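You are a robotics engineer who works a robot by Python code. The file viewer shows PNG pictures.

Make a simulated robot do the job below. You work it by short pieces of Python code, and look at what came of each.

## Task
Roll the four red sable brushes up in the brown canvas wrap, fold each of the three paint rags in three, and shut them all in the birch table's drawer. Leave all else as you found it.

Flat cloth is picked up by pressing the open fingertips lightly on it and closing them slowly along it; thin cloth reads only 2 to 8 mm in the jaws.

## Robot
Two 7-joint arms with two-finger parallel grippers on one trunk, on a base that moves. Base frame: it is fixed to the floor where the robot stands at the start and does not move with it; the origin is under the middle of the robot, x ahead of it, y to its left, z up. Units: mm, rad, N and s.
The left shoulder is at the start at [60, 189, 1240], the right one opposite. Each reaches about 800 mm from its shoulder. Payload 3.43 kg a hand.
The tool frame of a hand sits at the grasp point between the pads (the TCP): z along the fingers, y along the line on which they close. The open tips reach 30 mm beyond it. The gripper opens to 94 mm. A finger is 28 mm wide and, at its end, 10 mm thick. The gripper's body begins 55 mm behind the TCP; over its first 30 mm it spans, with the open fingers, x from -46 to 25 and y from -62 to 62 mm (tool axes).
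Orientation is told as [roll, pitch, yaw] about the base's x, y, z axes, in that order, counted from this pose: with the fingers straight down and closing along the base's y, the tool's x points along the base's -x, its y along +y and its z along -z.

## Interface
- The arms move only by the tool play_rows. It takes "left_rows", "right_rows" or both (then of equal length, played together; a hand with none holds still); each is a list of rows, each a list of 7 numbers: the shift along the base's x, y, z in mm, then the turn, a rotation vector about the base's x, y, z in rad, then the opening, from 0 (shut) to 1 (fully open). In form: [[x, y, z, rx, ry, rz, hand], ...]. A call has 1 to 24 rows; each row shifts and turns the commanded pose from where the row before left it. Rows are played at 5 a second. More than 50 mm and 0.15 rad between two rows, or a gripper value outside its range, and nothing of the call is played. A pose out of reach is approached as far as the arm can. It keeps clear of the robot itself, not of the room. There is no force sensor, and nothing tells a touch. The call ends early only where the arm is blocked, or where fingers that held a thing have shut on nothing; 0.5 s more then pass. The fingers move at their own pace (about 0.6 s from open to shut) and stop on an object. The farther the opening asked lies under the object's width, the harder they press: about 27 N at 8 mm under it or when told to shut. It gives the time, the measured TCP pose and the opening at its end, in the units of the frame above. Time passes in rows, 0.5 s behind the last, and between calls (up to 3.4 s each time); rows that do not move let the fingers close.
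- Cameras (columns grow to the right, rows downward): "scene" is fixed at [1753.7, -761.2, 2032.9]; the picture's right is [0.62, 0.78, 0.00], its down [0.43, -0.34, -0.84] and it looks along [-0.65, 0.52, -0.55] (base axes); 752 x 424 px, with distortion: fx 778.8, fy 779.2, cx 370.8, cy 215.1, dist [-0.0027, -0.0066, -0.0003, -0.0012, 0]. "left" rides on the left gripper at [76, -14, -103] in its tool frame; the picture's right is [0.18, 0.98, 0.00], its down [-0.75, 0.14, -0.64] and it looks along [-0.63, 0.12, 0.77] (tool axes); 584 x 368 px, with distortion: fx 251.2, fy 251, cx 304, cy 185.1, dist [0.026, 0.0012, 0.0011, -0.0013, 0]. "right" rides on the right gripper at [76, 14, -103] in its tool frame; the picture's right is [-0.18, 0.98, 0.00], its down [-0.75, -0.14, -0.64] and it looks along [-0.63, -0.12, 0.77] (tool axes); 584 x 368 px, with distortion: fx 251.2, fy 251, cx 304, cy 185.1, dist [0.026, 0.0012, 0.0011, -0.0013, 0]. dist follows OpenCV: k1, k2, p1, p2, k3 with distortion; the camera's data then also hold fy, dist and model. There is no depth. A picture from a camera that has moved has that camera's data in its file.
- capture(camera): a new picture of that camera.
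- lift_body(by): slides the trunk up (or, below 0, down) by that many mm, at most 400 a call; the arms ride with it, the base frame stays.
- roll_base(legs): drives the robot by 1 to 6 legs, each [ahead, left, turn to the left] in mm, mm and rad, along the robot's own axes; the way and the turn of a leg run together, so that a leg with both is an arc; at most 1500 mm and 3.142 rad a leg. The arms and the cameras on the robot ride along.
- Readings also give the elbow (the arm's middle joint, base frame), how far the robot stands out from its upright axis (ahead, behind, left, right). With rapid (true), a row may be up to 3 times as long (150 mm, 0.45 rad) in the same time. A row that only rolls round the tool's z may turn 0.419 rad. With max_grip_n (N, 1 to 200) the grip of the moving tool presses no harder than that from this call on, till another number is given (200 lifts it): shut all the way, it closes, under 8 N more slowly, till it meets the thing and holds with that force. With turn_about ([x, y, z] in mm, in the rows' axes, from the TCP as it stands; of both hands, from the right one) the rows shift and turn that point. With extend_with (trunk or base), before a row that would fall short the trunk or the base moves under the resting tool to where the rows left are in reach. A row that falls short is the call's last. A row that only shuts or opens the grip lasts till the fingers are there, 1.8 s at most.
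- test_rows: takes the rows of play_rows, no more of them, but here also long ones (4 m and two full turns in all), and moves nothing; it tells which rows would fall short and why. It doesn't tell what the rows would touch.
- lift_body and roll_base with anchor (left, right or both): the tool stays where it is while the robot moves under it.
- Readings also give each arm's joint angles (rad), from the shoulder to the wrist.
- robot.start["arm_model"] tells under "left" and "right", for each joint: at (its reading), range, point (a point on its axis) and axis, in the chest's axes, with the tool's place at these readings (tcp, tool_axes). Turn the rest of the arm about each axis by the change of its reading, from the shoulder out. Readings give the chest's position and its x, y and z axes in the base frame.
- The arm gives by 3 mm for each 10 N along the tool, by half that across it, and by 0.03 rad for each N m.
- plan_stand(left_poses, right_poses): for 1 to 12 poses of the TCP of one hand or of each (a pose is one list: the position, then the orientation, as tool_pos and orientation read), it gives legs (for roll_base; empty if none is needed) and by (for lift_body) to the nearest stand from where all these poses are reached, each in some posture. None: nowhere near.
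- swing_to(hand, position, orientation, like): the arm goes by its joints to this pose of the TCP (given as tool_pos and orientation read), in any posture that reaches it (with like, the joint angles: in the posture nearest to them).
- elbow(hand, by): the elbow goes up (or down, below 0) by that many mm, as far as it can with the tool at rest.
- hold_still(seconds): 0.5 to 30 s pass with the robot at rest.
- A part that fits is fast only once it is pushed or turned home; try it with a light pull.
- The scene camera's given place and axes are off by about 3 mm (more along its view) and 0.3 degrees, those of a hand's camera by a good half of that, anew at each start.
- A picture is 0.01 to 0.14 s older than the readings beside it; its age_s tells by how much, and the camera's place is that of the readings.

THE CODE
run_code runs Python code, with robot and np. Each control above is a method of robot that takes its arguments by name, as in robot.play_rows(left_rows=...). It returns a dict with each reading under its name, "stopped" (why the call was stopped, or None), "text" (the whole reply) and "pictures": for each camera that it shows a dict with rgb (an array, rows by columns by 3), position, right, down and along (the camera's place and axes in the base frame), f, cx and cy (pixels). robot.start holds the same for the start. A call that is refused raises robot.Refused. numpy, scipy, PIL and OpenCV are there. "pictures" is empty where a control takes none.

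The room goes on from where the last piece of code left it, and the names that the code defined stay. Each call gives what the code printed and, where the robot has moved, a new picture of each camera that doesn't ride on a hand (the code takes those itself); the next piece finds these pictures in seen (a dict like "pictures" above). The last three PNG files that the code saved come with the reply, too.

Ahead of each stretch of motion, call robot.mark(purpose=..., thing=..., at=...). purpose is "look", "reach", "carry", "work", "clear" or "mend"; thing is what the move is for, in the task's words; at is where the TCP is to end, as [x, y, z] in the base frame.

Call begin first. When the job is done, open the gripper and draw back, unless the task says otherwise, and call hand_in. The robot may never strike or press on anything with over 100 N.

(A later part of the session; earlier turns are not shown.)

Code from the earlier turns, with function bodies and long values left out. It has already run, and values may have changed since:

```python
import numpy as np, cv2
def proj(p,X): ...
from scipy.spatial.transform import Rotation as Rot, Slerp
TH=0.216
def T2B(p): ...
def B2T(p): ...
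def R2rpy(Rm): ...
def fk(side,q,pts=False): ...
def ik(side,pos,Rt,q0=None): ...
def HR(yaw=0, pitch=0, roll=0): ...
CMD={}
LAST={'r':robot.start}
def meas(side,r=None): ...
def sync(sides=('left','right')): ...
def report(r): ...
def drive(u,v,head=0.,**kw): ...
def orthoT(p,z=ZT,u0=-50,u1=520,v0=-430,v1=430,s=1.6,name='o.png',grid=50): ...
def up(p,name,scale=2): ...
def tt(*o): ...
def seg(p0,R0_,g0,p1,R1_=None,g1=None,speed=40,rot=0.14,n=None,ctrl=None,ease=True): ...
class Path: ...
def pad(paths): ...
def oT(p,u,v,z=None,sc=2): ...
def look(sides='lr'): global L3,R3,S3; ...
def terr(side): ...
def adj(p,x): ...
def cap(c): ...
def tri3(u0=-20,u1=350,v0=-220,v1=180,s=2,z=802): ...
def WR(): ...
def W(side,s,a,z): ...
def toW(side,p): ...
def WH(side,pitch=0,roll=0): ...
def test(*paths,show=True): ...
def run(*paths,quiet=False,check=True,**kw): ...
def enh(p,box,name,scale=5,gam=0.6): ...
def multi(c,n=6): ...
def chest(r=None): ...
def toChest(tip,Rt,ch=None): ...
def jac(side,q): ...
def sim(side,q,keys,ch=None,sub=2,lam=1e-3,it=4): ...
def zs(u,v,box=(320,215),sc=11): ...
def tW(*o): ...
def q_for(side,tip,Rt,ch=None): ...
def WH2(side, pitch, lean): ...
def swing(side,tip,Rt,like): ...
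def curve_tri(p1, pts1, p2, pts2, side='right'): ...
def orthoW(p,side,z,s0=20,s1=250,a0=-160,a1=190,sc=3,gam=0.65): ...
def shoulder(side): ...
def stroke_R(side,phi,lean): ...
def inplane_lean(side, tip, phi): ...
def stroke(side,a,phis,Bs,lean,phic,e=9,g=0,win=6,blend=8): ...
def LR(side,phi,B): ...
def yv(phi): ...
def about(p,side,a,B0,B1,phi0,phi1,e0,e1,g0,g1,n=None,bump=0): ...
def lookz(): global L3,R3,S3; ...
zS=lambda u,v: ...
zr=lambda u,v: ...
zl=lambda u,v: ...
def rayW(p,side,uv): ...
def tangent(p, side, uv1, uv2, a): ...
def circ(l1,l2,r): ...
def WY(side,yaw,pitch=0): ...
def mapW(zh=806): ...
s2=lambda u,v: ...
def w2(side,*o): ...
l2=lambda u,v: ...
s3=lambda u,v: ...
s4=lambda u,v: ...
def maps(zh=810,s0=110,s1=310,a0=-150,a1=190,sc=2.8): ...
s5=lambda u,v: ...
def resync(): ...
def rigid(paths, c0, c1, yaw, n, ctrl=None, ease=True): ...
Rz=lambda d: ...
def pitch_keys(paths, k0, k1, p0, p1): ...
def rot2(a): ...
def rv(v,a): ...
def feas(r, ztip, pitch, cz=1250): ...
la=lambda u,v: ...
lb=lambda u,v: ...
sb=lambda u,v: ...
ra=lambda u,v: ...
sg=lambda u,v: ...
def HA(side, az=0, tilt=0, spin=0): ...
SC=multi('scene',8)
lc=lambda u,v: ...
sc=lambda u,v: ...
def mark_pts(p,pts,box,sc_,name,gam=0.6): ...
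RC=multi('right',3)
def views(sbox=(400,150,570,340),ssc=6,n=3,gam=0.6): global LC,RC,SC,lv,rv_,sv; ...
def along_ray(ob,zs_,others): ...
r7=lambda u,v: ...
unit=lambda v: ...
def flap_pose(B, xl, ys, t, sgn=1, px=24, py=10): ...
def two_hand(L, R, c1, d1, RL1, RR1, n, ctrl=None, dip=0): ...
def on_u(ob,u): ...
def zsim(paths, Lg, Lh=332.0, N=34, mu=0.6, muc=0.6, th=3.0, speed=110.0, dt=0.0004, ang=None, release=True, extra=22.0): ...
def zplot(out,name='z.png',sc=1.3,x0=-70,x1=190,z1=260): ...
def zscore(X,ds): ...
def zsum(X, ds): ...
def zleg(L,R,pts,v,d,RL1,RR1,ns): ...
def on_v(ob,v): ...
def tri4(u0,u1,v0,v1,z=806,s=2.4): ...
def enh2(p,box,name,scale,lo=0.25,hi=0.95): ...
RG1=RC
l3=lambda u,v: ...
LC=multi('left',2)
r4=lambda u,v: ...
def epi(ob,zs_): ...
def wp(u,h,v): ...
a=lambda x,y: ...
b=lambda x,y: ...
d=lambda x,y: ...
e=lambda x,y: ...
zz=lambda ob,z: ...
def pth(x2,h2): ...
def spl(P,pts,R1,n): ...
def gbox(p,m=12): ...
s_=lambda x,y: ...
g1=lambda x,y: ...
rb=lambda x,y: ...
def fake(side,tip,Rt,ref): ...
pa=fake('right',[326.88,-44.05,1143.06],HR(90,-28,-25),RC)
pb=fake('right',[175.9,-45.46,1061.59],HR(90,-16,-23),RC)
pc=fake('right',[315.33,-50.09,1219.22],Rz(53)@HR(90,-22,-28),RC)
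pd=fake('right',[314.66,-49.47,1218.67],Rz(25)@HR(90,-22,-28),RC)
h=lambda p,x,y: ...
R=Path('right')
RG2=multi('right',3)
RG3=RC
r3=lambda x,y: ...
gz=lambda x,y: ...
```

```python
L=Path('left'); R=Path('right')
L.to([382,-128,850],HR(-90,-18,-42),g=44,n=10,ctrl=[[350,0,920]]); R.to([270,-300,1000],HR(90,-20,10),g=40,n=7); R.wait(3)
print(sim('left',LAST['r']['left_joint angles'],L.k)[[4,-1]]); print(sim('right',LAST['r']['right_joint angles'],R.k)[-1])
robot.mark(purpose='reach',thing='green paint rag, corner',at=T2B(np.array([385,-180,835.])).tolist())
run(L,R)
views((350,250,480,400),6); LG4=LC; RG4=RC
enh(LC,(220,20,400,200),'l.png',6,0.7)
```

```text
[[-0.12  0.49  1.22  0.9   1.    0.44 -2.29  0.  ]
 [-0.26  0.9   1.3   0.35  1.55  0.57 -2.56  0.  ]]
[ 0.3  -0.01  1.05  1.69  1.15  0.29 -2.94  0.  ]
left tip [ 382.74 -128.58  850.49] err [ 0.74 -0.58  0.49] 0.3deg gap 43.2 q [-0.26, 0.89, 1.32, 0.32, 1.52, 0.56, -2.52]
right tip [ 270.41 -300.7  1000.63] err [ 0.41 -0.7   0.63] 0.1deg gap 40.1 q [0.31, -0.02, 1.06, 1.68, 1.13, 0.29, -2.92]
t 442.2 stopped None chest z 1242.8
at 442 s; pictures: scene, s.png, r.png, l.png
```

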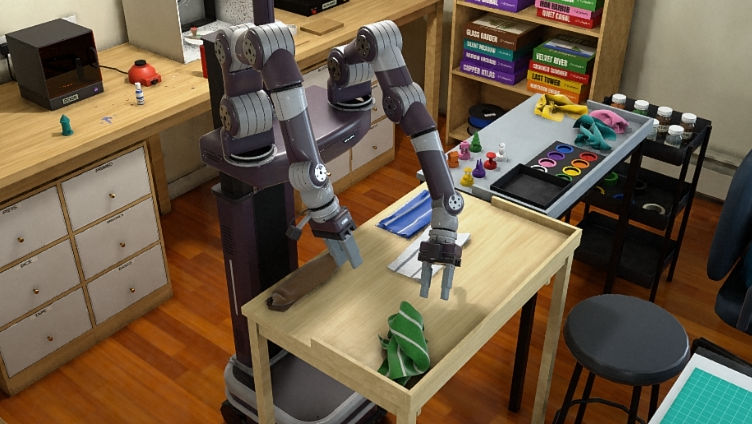

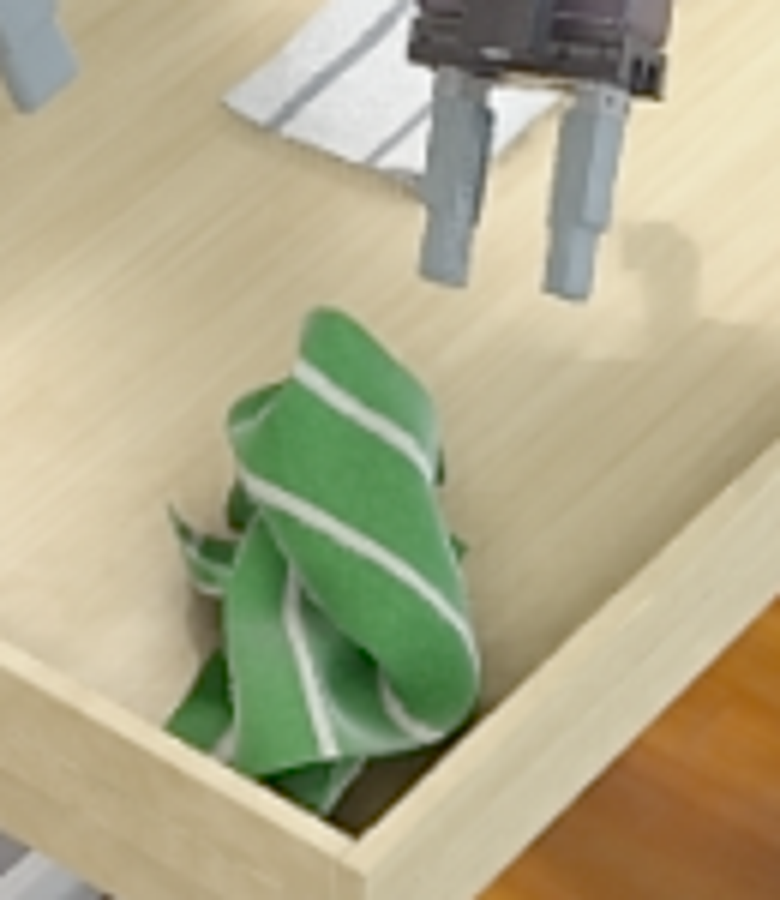

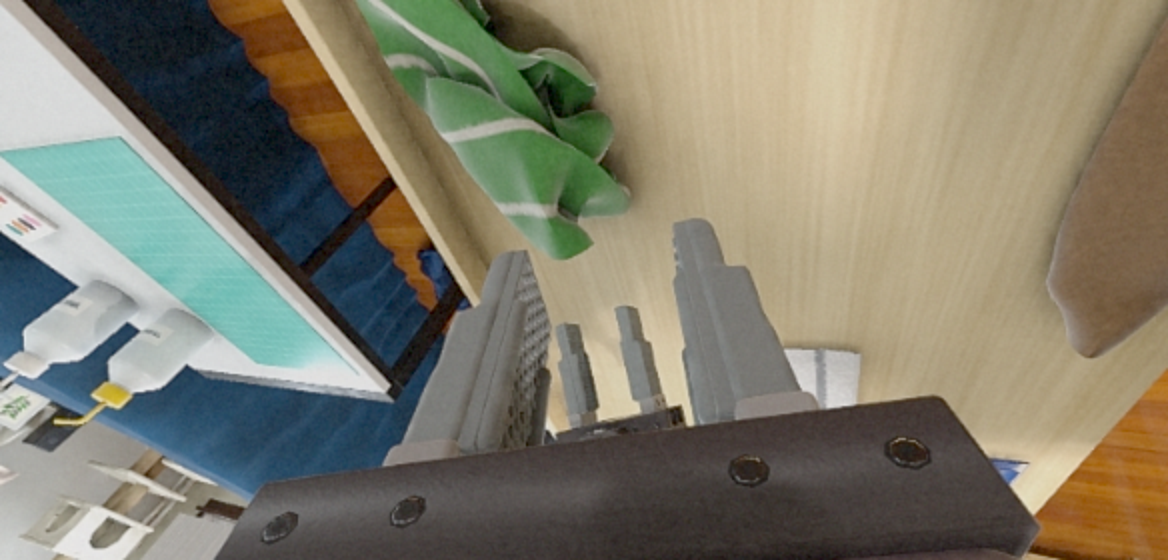

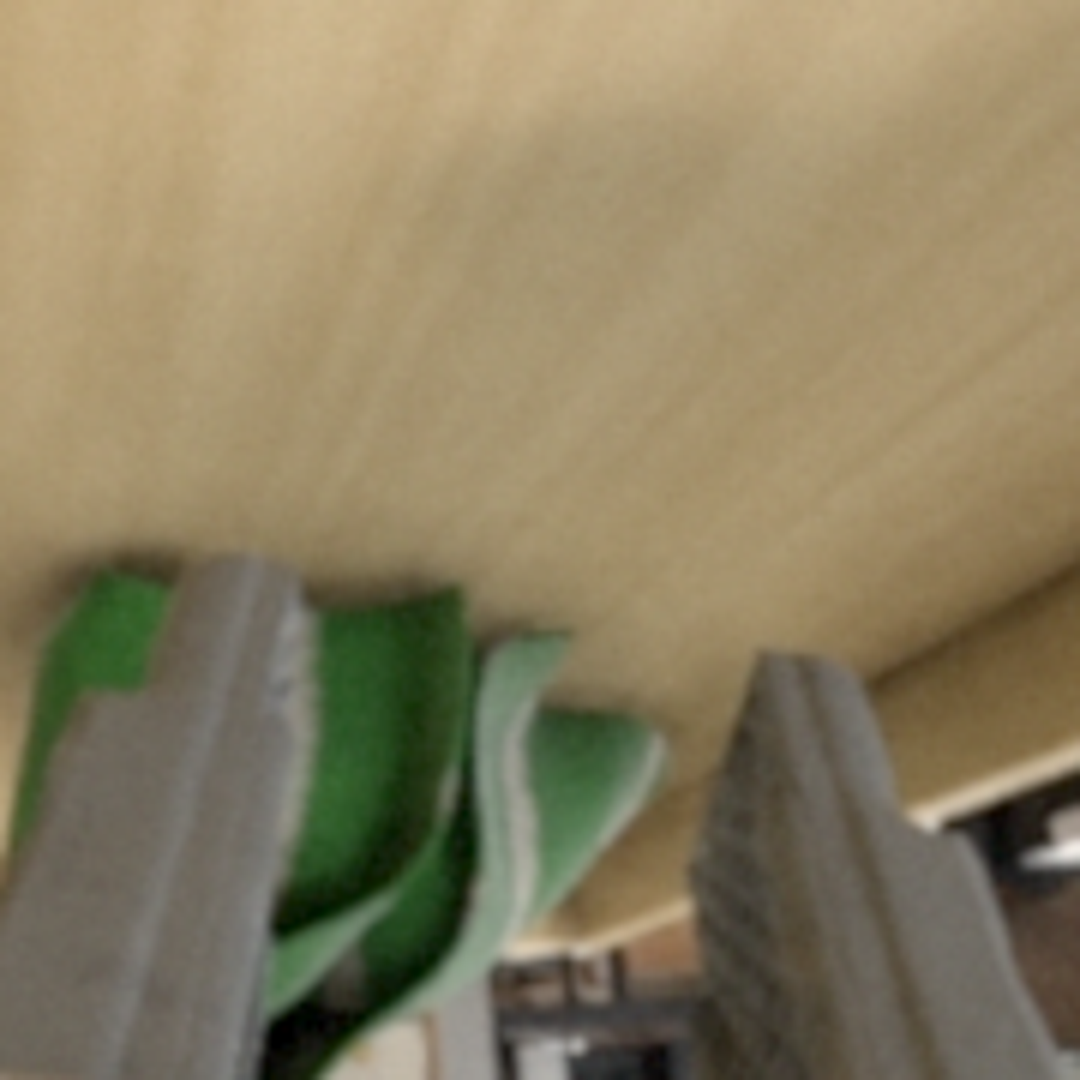

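```python
l4=lambda x,y:(LG4,220+x/6-.5,20+y/6-.5)
print('cam',B2T(LG4['position']))
print('C4',zz(l4(462,590),803),tt(l4(462,590),gz(875,565)))
print('C5',zz(l4(570,635),803),tt(l4(570,635),gz(692,772)))
print('wall foot L',[zz(l4(*p),804) for p in ((420,598),(380,607),(325,610))])
print('wall foot RG1',[zz(gz(*p),802) for p in ((875,565),(790,520),(730,450),(690,370),(690,290),(740,235),(820,180))])
print('C5 foot',[zz(l4(*p),803) for p in ((530,635),(495,645))])
for p in ((468,650),(466,730),(440,840),(385,900)): print(p,[on_v(l4(*p),v).round(0) for v in (-190,-200)])
print('e',tt(l4(455,790),gz(740,690)),tt(l4(440,840),gz(720,685)))
tip,Rt=meas('left'); print(Rt)
```

```text
cam [328.78   9.04 890.8 ]
C4 [ 410. -209.  803.] (array([ 397.7 , -187.19,  809.94]), [4.7, 4.7])
C5 [ 437. -228.  803.] (array([ 424.85, -209.06,  808.52]), [3.5, 3.5])
wall foot L [array([ 404., -210.,  804.]), array([ 398., -214.,  804.]), array([ 390., -216.,  804.])]
wall foot RG1 [array([ 397., -189.,  802.]), array([ 393., -198.,  802.]), array([ 387., -203.,  802.]), array([ 379., -206.,  802.]), array([ 372., -205.,  802.]), array([ 365., -199.,  802.]), array([ 359., -191.,  802.])]
C5 foot [array([ 429., -228.,  803.]), array([ 425., -233.,  803.])]
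(468, 650) [array([ 403., -190.,  820.]), array([ 407., -200.,  816.])]
(466, 730) [array([ 402., -190.,  831.]), array([ 405., -200.,  828.])]
(440, 840) [array([ 396., -190.,  847.]), array([ 399., -200.,  845.])]
(385, 900) [array([ 387., -190.,  856.]), array([ 390., -200.,  854.])]
e (array([ 397.22, -194.81,  837.53]), [3.7, 3.7]) (array([ 393.52, -194.58,  844.7 ]), [4.3, 4.3])
[[-0.    0.95  0.31]
 [ 0.75  0.21 -0.63]
 [-0.67  0.23 -0.71]]
at 442 s; pictures: none, as the robot has not moved
```

```python
def tilt(az,phi):
    # fingers lean phi deg from down towards azimuth az (deg from -v towards -u); camera below
    return Rz(-az)@HR(-90,0,-phi)
print(tilt(20,50))
q0=LAST['r']['left_joint angles']
for du,dv in ((60,0),(110,0),(110,40),(150,40),(150,90)):
  for az,phi in ((0,50),(15,50),(30,48)):
    sh=np.array([du,dv,0.]); Rt=tilt(az,phi); tgt=np.array([398,-208,818.])
    k=[(CMD['left'][0]*(1-f)+(tgt-55*Rt[:,2]-sh)*f,Rot.from_rotvec(f*Rot.from_matrix(Rt@CMD['left'][1].T).as_rotvec()).as_matrix()@CMD['left'][1],0) for f in np.linspace(0.1,1,10)]+[(tgt-sh,Rt,0)]
    o=sim('left',q0,k); print(du,dv,az,phi,o[-2],o[-1])
```

```text
[[ 0.22  0.94 -0.26]
 [ 0.6  -0.34 -0.72]
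 [-0.77 -0.   -0.64]]
60 0 0 50 [-0.26  1.09  1.05  0.38  1.28  0.89 -2.32  0.  ] [-0.34  1.32  0.88  0.29  1.32  0.84 -2.26  0.  ]
60 0 15 50 [-0.28  1.64 -0.21  1.16  1.18  0.96 -2.47 19.76] [-0.31  1.64 -0.21  1.19  1.21  0.96 -2.49 37.83]
60 0 30 48 [-0.41  1.64 -0.23  1.13  1.02  0.96 -2.43 79.35] [-0.45  1.64 -0.23  1.13  1.05  0.96 -2.42 72.15]
110 0 0 50 [-0.29  0.88  1.32  0.42  1.4   0.84 -2.45  0.  ] [-0.39  1.11  1.17  0.32  1.46  0.8  -2.41  0.  ]
110 0 15 50 [-0.27  1.24  0.53  0.91  1.21  0.96 -2.56  0.  ] [-0.36  1.39  0.48  0.79  1.28  0.92 -2.53  0.  ]
110 0 30 48 [-0.39  1.54 -0.11  1.2   1.06  0.95 -2.53 45.81] [-0.43  1.54 -0.11  1.2   1.09  0.95 -2.52 45.82]
110 40 0 50 [-0.38  0.94  1.26  0.4   1.44  0.8  -2.4   0.  ] [-0.47  1.18  1.08  0.29  1.48  0.76 -2.34  0.  ]
110 40 15 50 [-0.35  1.23  0.66  0.68  1.21  0.96 -2.43  0.  ] [-0.44  1.41  0.57  0.56  1.25  0.92 -2.37  0.  ]
110 40 30 48 [-0.43  1.54 -0.06  1.13  1.08  0.96 -2.5  40.96] [-0.47  1.54 -0.06  1.13  1.11  0.96 -2.49 45.17]
150 40 0 50 [-0.42  0.79  1.46  0.41  1.54  0.78 -2.5   0.  ] [-0.52  1.04  1.29  0.3   1.6   0.73 -2.45  0.  ]
150 40 15 50 [-0.38  1.01  1.13  0.41  1.22  0.94 -2.4   0.  ] [-0.48  1.22  1.01  0.32  1.28  0.9  -2.37  0.  ]
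150 40 30 48 [-0.41  1.46 -0.    1.24  1.12  0.96 -2.6  17.04] [-0.48  1.37  0.45  0.84  1.15  0.96 -2.54 23.76]
150 90 0 50 [-0.54  0.88  1.35  0.37  1.59  0.72 -2.41  0.  ] [-0.62  1.15  1.15  0.27  1.61  0.67 -2.35  0.  ]
150 90 15 50 [-0.49  1.11  1.02  0.37  1.25  0.91 -2.31  0.  ] [-0.58  1.34  0.85  0.28  1.29  0.86 -2.25  0.  ]
150 90 30 48 [-0.51  1.73 -0.45  1.32  1.13  0.96 -2.48 18.6 ] [-0.58  1.72 -0.13  0.95  1.14  0.96 -2.38  8.9 ]
at 442 s; pictures: none, as the robot has not moved
```

```python
for p in ((495,648),(480,690),(478,780),(480,880),(440,960)): print(p,[on_v(l4(*p),v).round(0) for v in (-205,-218)])
print('stripe',[on_v(l4(*p),-245).round(0) for p in ((517,740),(522,880))])
RG=tilt(-22,50)@Rz(0)@Rot.from_euler('z',0,degrees=True).as_matrix()
for tw in (8,-8): print(tw,(tilt(-22,50)@Rot.from_euler('z',tw,degrees=True).as_matrix())[:,1])
```

```text
(495, 648) [array([ 413., -205.,  814.]), array([ 418., -218.,  809.])]
(480, 690) [array([ 410., -205.,  821.]), array([ 415., -218.,  816.])]
(478, 780) [array([ 408., -205.,  835.]), array([ 413., -218.,  832.])]
(480, 880) [array([ 407., -205.,  851.]), array([ 412., -218.,  848.])]
(440, 960) [array([ 399., -205.,  863.]), array([ 403., -218.,  861.])]
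stripe [array([ 432., -245.,  817.]), array([ 430., -245.,  843.])]
8 [0.95 0.29 0.11]
-8 [ 0.88  0.45 -0.11]
at 442 s; pictures: none, as the robot has not moved
```

```python
RG=tilt(-22,50)@Rot.from_euler('z',8,degrees=True).as_matrix()
L=Path('left'); L.to([404,-168,827],RG,g=26,n=4)
print(sim('left',LAST['r']['left_joint angles'],L.k)[-1])
run(L)
LG5=multi('left',4); enh(LG5,(220,20,400,200),'l.png',6,0.6)
```

```text
[-0.29  1.23  1.01  0.24  1.55  0.64 -2.36  0.  ]
left tip [ 405.12 -168.57  826.75] err [ 1.12 -0.57 -0.25] 0.3deg gap 26.2 q [-0.29, 1.22, 1.02, 0.24, 1.54, 0.64, -2.35]
right tip [ 270.39 -300.8  1000.63] err [ 0.39 -0.8   0.63] 0.1deg gap 40.1 q [0.31, -0.02, 1.06, 1.69, 1.13, 0.29, -2.92]
t 443.5 stopped None chest z 1242.8
at 443 s; pictures: scene, l.png
```

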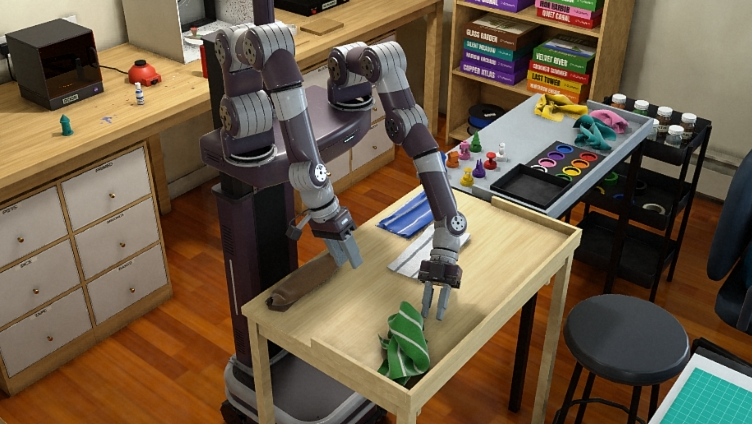

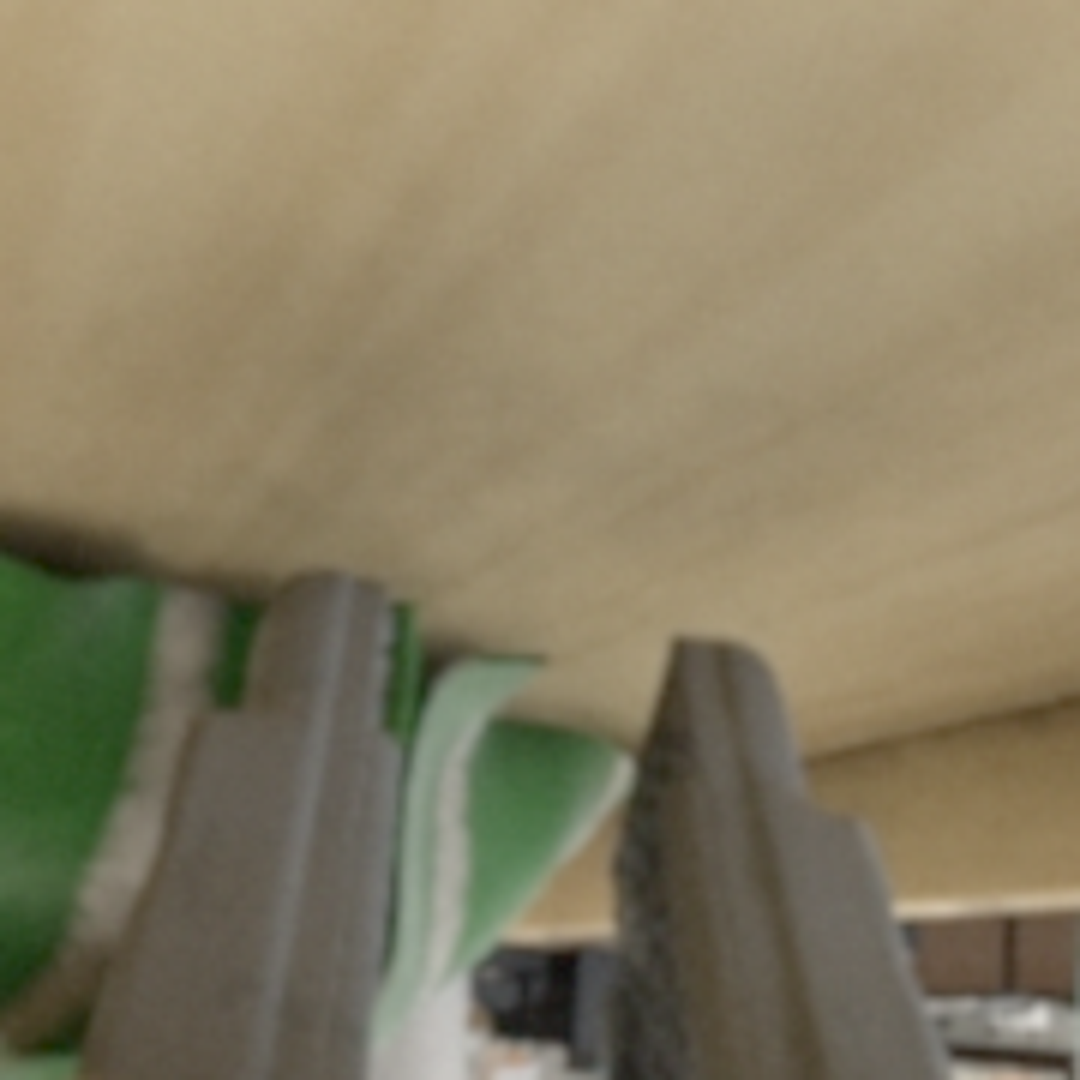

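```python
l5=lambda x,y:(LG5,220+x/6-.5,20+y/6-.5)
tip,Rt=meas('left'); ah=unit(np.r_[Rt[:2,2],0]); yh=np.array([-ah[1],ah[0],0])
def rel(X): d_=X-tip; return np.array([d_@ah,d_@yh,X[2]]).round(0)
for nm,a_,b_ in (('C4',(462,590),(415,603)),('C5',(570,635),(548,660)),('bend',(490,655),(440,675)),('s1end',(535,708),(492,720)),('s2end',(660,740),(630,760))):
    X,er=tt(l4(*a_),l5(*b_)); print(nm,X.round(0),er,rel(X))
for z,(a_,b_) in enumerate((((479,700),(420,720)),((477,780),(405,800)),((478,860),(398,900)))):
    X,er=tt(l4(*a_),l5(*b_)); print('edge',X.round(0),er,rel(X))
print(B2T(LG5['position']),ah,yh)
```

```text
C4 [ 409. -206.  804.] [0.2, 0.2] [ 36. -10. 804.]
C5 [ 435. -223.  805.] [0.3, 0.3] [ 62.   7. 805.]
bend [ 419. -222.  809.] [0.2, 0.2] [ 55.  -7. 809.]
s1end [ 441. -256.  807.] [0.2, 0.2] [ 95.   0. 807.]
s2end [ 480. -281.  807.] [0.1, 0.1] [132.  27. 807.]
edge [ 420. -233.  813.] [0.2, 0.2] [ 66. -10. 813.]
edge [ 427. -256.  822.] [0.2, 0.2] [ 89. -13. 822.]
edge [ 424. -253.  838.] [0.2, 0.2] [ 85. -14. 838.]
[345.29 -30.   853.1 ] [ 0.37 -0.93  0.  ] [0.93 0.37 0.  ]
at 443 s; pictures: none, as the robot has not moved
```

```python
c0=CMD['left'][0].copy(); base=np.r_[c0[:2],0]
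P_=lambda a,y,z: base+a*ah+y*yh+[0,0,z]
L=Path('left'); L.to(P_(15,16,819),g=24,n=2); L.to(P_(39,16,817),n=3); L.to(P_(40,-6,817),n=3)
print(sim('left',LAST['r']['left_joint angles'],L.k)[-1])
run(L)
LG6=multi('left',4); enh(LG6,(220,20,400,200),'l.png',6,0.6)
```

```text
[-0.36  1.39  0.82  0.21  1.52  0.6  -2.25  0.  ]
left tip [ 413.78 -207.81  817.5 ] err [ 0.38 -0.47  0.5 ] 0.4deg gap 23.3 q [-0.37, 1.36, 0.78, 0.32, 1.57, 0.59, -2.31]
right tip [ 270.35 -300.94 1000.54] err [ 0.35 -0.94  0.54] 0.0deg gap 40.1 q [0.31, -0.08, 1.13, 1.64, 1.02, 0.31, -2.81]
t 445.5 stopped None chest z 1239.6
at 446 s; pictures: scene, l.png
```

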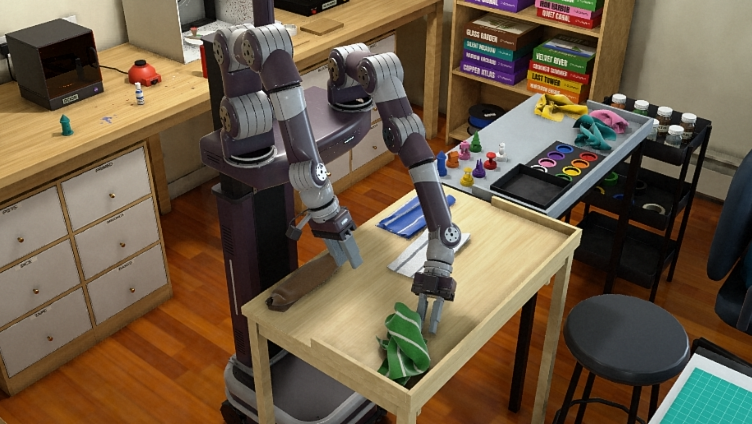

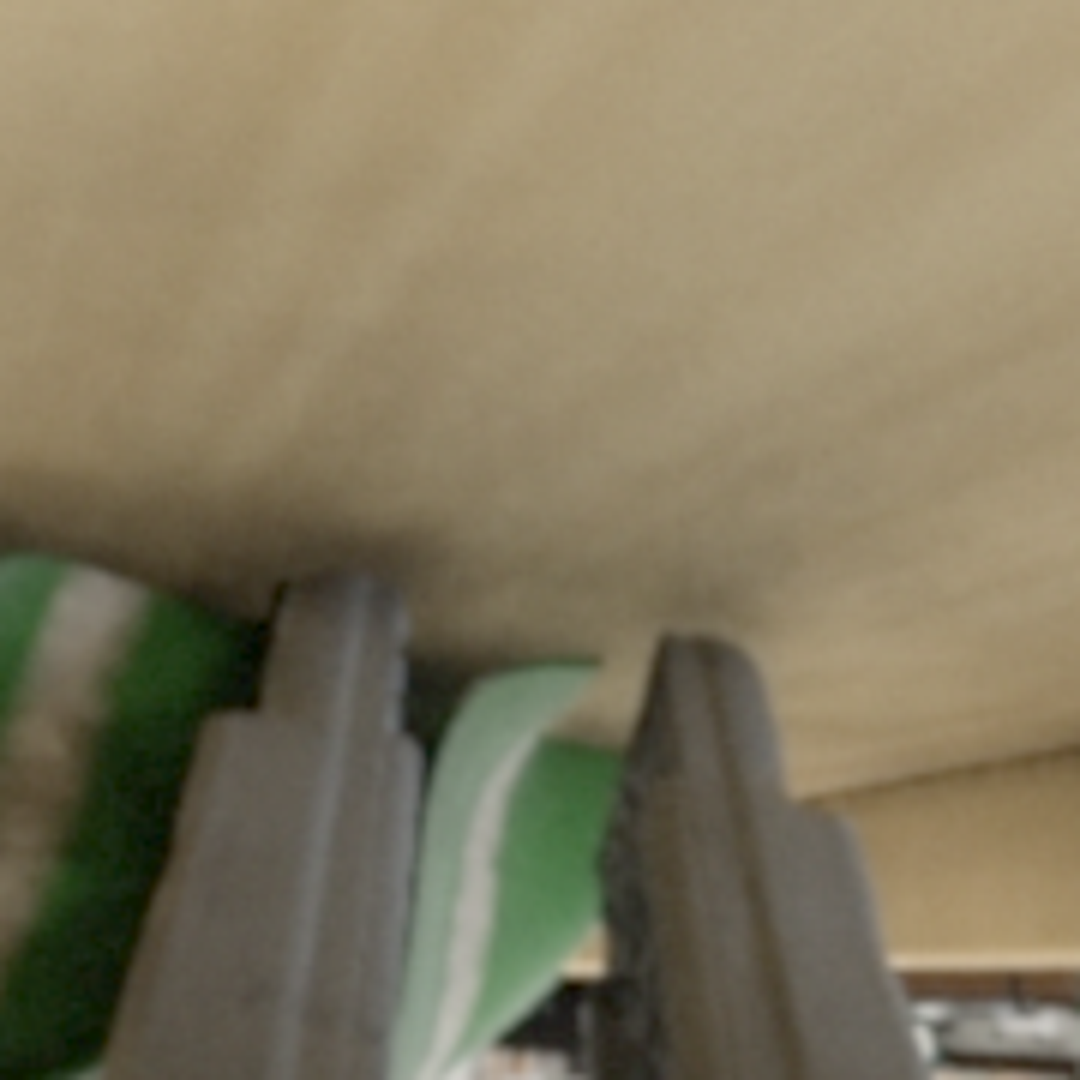

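```python
l6=lambda x,y:(LG6,220+x/6-.5,20+y/6-.5)
tip,Rt=meas('left')
def on_a(ob,a):
    A=on_v(ob,-200); B=on_v(ob,-260); f=(a-(A-tip)@ah)/((B-A)@ah); return A+(B-A)*f
print('C5',rel(zz(l6(600,663),805)),'bend',rel(zz(l6(470,688),809)),'s1end',rel(zz(l6(540,738),807)))
for p in ((445,735),(425,820),(408,950),(398,1060)):
    X=on_a(l6(*p),13); print(p,rel(X),(Rt.T@(X-tip)).round(0))
for p in ((490,800),(475,920),(440,1050)):
    X=on_a(l6(*p),45); print('stripe',p,rel(X),(Rt.T@(X-tip)).round(0))
```

```text
C5 [ 20.  12. 805.] bend [ 17.  -3. 809.] s1end [ 58.   7. 807.]
(445, 735) [ 13.  -6. 815.] [-7. -5. 11.]
(425, 820) [ 13.  -7. 824.] [-15.  -6.   5.]
(408, 950) [ 13.  -9. 839.] [-25.  -5.  -4.]
(398, 1060) [ 13.  -9. 851.] [-35.  -5. -11.]
stripe (490, 800) [ 45.   0. 818.] [-29.   4.  34.]
stripe (475, 920) [ 45.  -1. 833.] [-41.   4.  24.]
stripe (440, 1050) [ 45.  -5. 850.] [-54.   2.  13.]
at 446 s; pictures: none, as the robot has not moved
```

```python
L=Path('left'); L.to(P_(57,-8,819),g=28,n=2); L.to(P_(74,-6,819),n=2); L.grip(12,2); L.grip(0,2); L.wait(2)
print(sim('left',LAST['r']['left_joint angles'],L.k)[-1])
robot.mark(purpose='reach',thing='green paint rag, corner',at=T2B(L.cur[0]-30*RG[:,2]).tolist())
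try: run(L,max_grip_n=18)
except RuntimeError as e_: print(e_)
views((350,270,460,400),7)
LG7=LC; enh(LG7,(220,20,400,200),'l.png',5,0.6)
```

```text
[-0.42  1.5   0.57  0.32  1.51  0.57 -2.19  0.  ]
left tip [ 426.75 -239.51  819.53] err [ 0.63 -0.64  0.53] 0.2deg gap 6.2 q [-0.42, 1.49, 0.58, 0.32, 1.5, 0.56, -2.19]
right tip [ 270.45 -300.96 1000.44] err [ 0.45 -0.96  0.44] 0.0deg gap 40.1 q [0.31, -0.08, 1.13, 1.64, 1.02, 0.31, -2.81]
t 448.8 stopped None chest z 1239.6
at 449 s; pictures: scene, s.png, r.png, l.png
```

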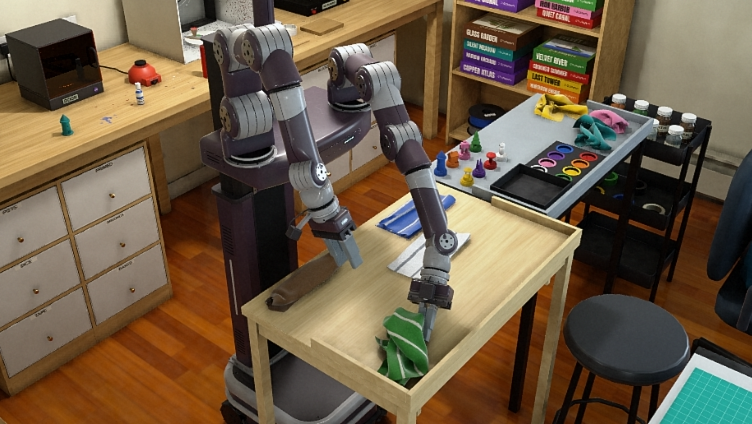

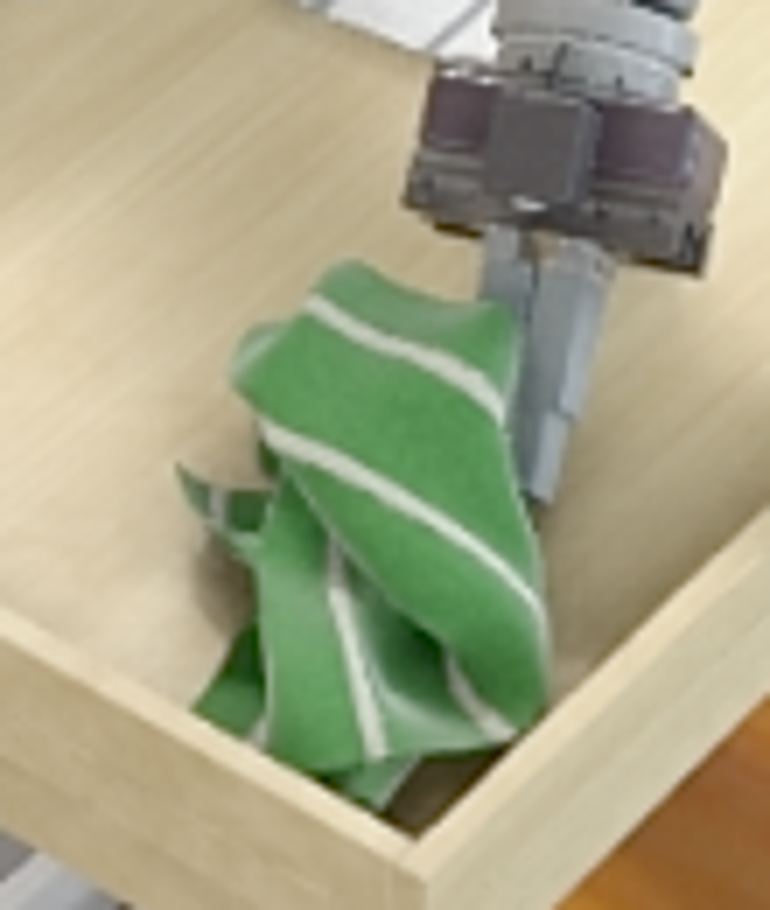

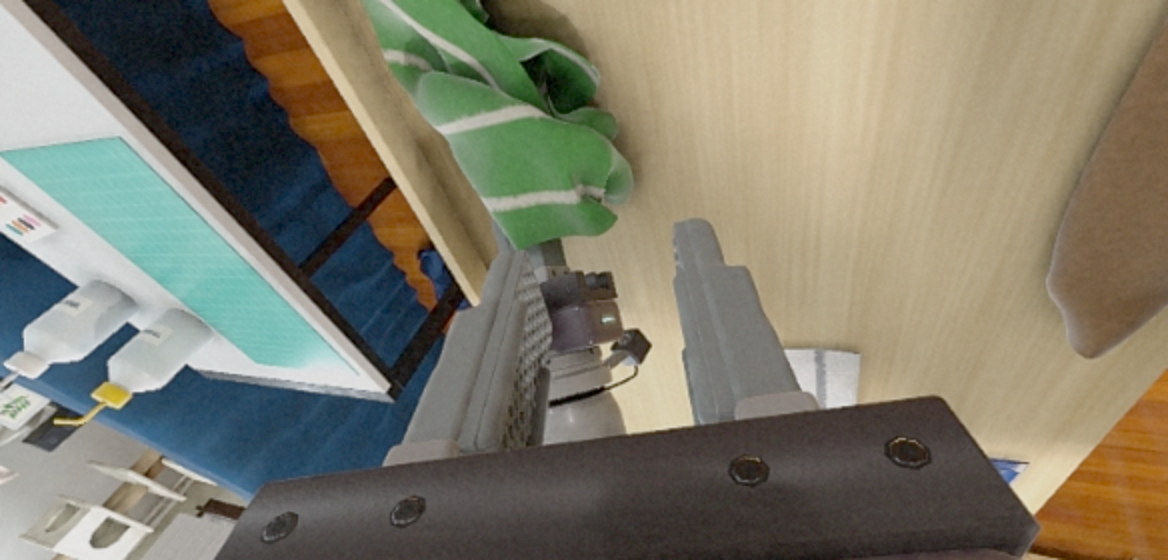

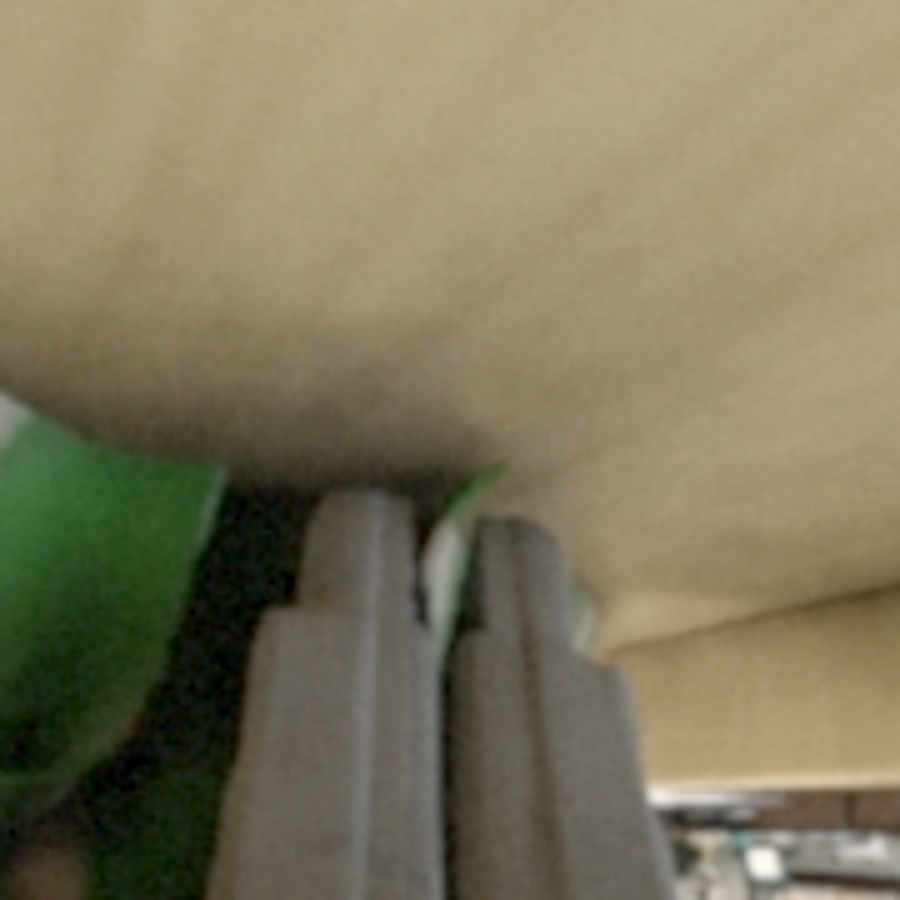

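```python
RH_=Rz(-50)@HR(-90,-22,30)
L=Path('left'); L.to([330,-170,1228],RH_,n=20,ctrl=[[425,-235,980],[380,-210,1180]])
print(RH_[:,2]); o=sim('left',LAST['r']['left_joint angles'],L.k); print(o[::3]); print(o[-1]); print(np.linalg.norm(np.array(L.rows())[:,3:6],axis=1).max())
test(L)
```

```text
[ 0.6   0.01 -0.8 ]
[[-0.43  1.39  0.63  0.37  1.44  0.53 -2.2   0.  ]
 [-0.47  1.11  0.68  0.6   1.21  0.43 -2.17  0.  ]
 [-0.52  0.9   0.56  0.9   0.84  0.35 -1.99  0.  ]
 [-0.58  0.75  0.38  1.18  0.29  0.35 -1.63  0.  ]
 [-0.64  0.58  0.32  1.29 -0.14  0.48 -1.38  0.  ]
 [-0.71  0.43  0.3   1.36 -0.4   0.62 -1.32  0.  ]
 [-0.79  0.29  0.3   1.45 -0.62  0.73 -1.3   0.  ]]
[-0.82  0.25  0.31  1.49 -0.69  0.76 -1.3   0.  ]
0.08327264549377603
every row is in reach
at 449 s; pictures: scene
```

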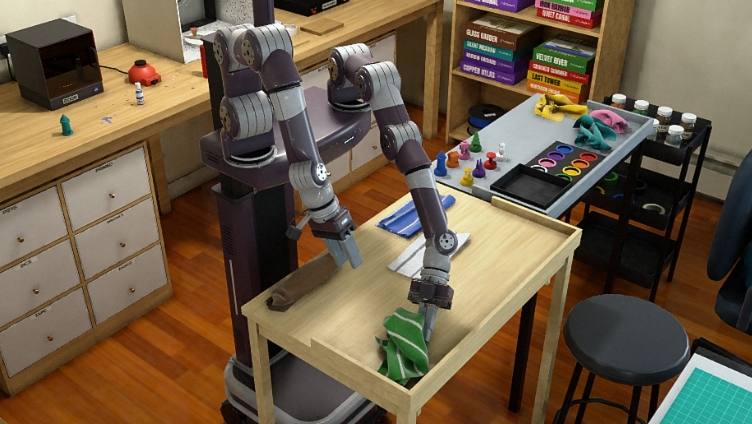

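```python
robot.mark(purpose='carry',thing='green paint rag',at=T2B(L.cur[0]-30*RH_[:,2]).tolist())
run(L,max_grip_n=18)
views((330,110,500,370),4)
```

```text
left tip [ 330.34 -170.23 1228.5 ] err [ 0.34 -0.23  0.5 ] 0.4deg gap 6.2 q [-0.82, 0.26, 0.3, 1.51, -0.72, 0.74, -1.27]
right tip [ 270.15 -300.9  1000.54] err [ 0.15 -0.9   0.54] 0.0deg gap 40.1 q [0.31, -0.09, 1.18, 1.6, 1.02, 0.31, -2.81]
t 453.6 stopped None chest z 1244.8
at 455 s; pictures: scene, s.png, r.png, l.png
```

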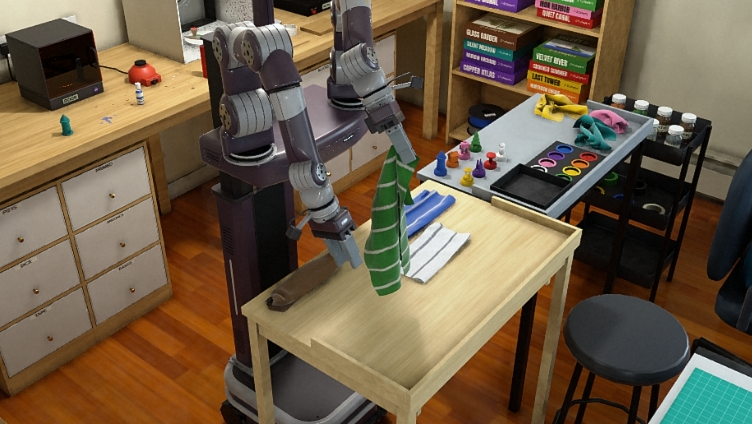

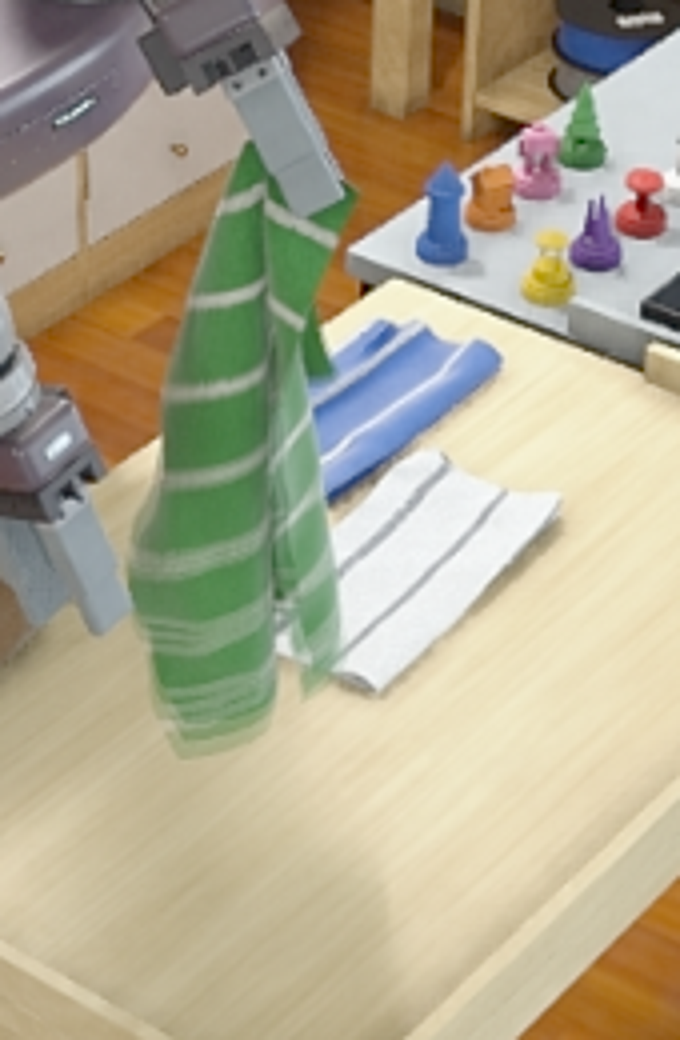

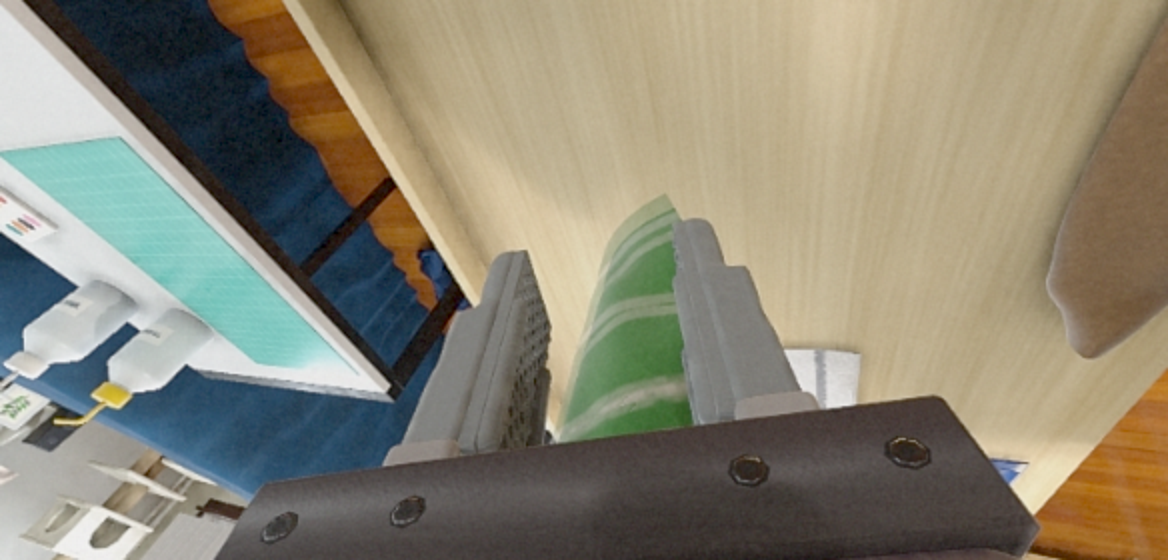

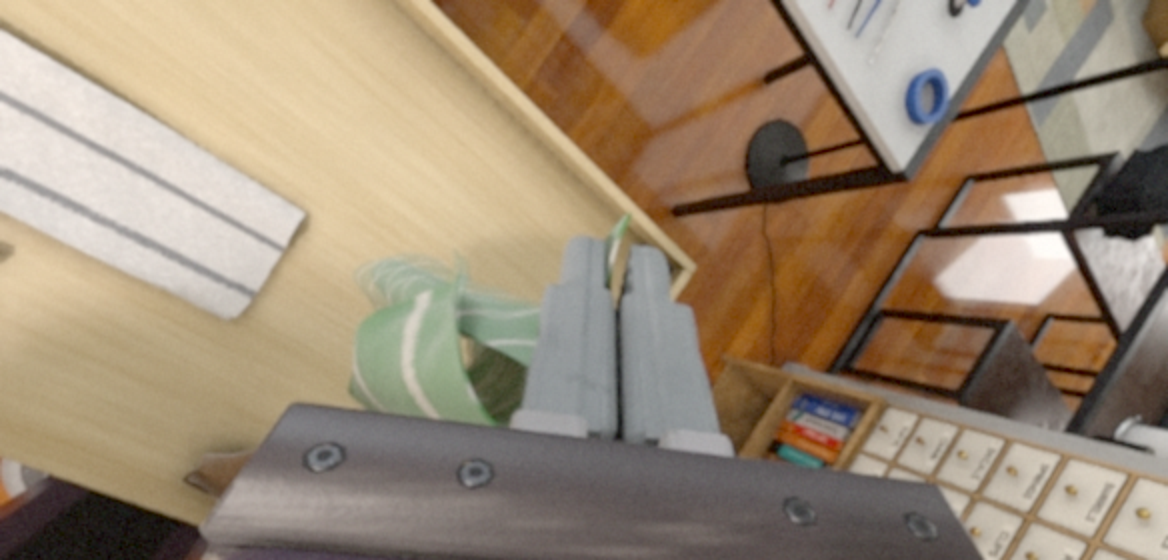

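```python
def drive2(pts,**kw):
    x,y,th=LAST['r']['robot x, y, heading']; legs=[]; cur=np.array([x,y])
    for i,(u,v) in enumerate(pts):
        tgt=T2B([u,v,0])[:2]; d=Rot.from_euler('z',-th).as_matrix()[:2,:2]@(tgt-cur); w=(TH-th) if i==0 else 0.
        legs.append([float(d[0]),float(d[1]),float(w)]); cur=tgt; th+=w
    r=robot.roll_base(legs=legs,**kw); LAST['r']=r; sync(); report(r)
    x,y,th=r['robot x, y, heading']; print('robot T',B2T([x,y,0]),round(th-TH,3)); return r
robot.mark(purpose='carry',thing='green paint rag',at=T2B(L.cur[0]-30*RH_[:,2]).tolist())
drive2([(-275,-85),(-291,-225)],anchor='left'); resync()
views((330,110,470,320),5)
```

```text
left tip [ 330.82 -168.65 1228.38] err [0. 0. 0.] 0.0deg gap 6.2 q [-0.32, 0.4, 0.21, 1.4, -0.38, 0.55, -1.97]
right tip [ 131.51 -462.74 1000.73] err [0. 0. 0.] 0.0deg gap 40.1 q [0.31, -0.09, 1.18, 1.6, 1.02, 0.31, -2.81]
t 461.3 stopped None chest z 1244.9
robot T [-290.35 -225.82    0.  ] 0.008
at 462 s; pictures: scene, s.png, r.png, l.png
```

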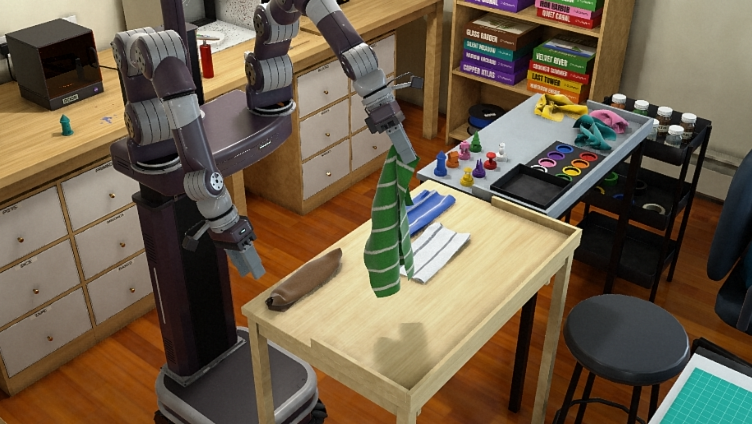

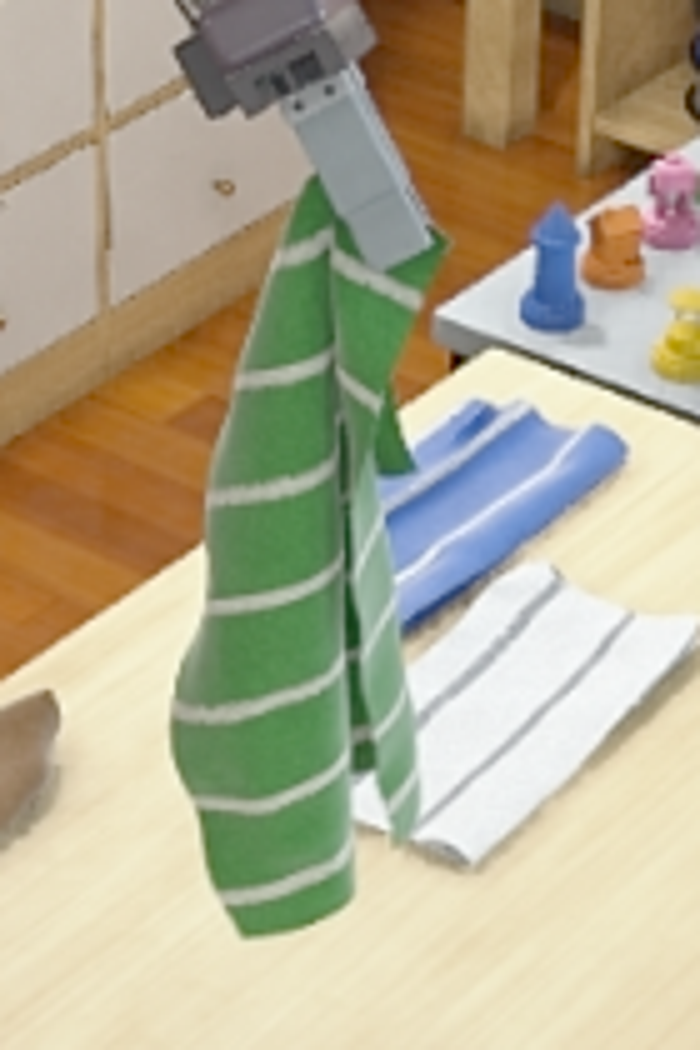

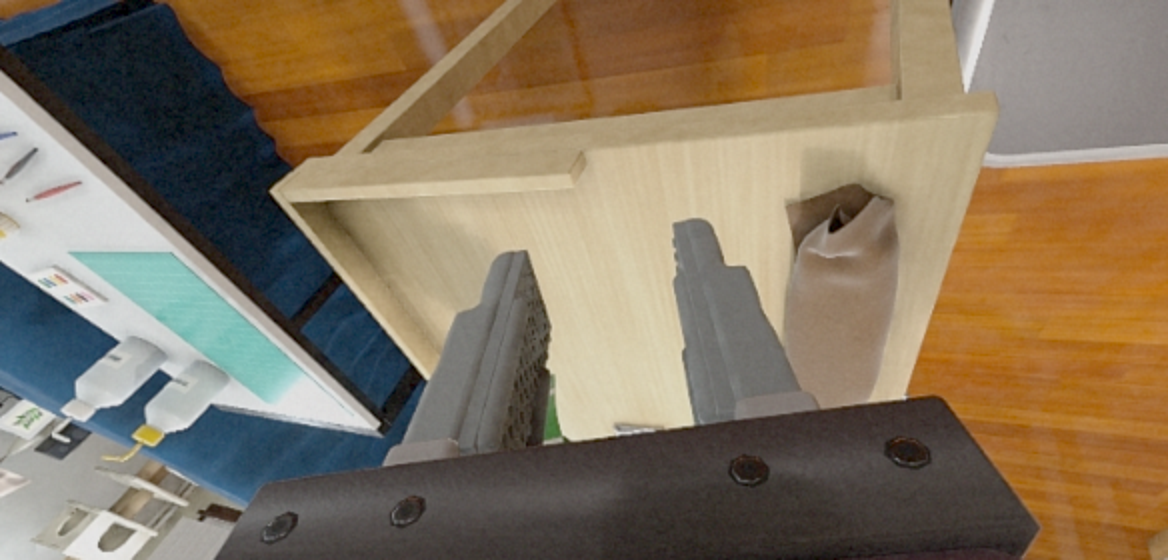

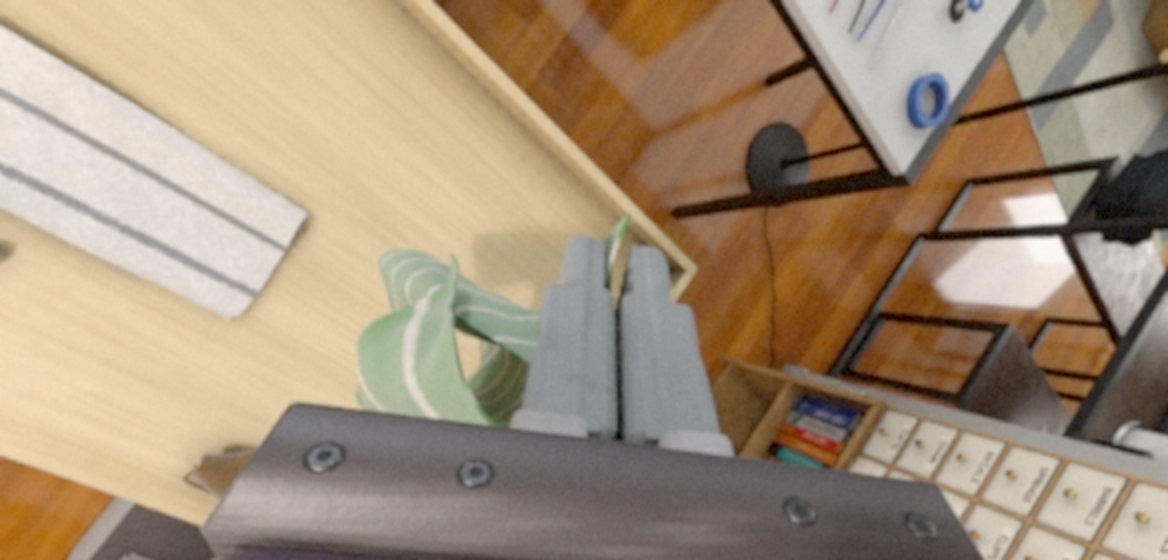

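```python
LH=LC; SH=SC
enh(LC,(165,110,285,220),'l.png',9,0.9); enh(SC,(385,135,430,230),'s.png',12,0.8)
print(tt(sv(415,470),lv(453,255)))
```

```text
(array([ 322.46, -141.52, 1100.55]), [1.0, 1.0])
at 462 s; pictures: l.png, s.png
```

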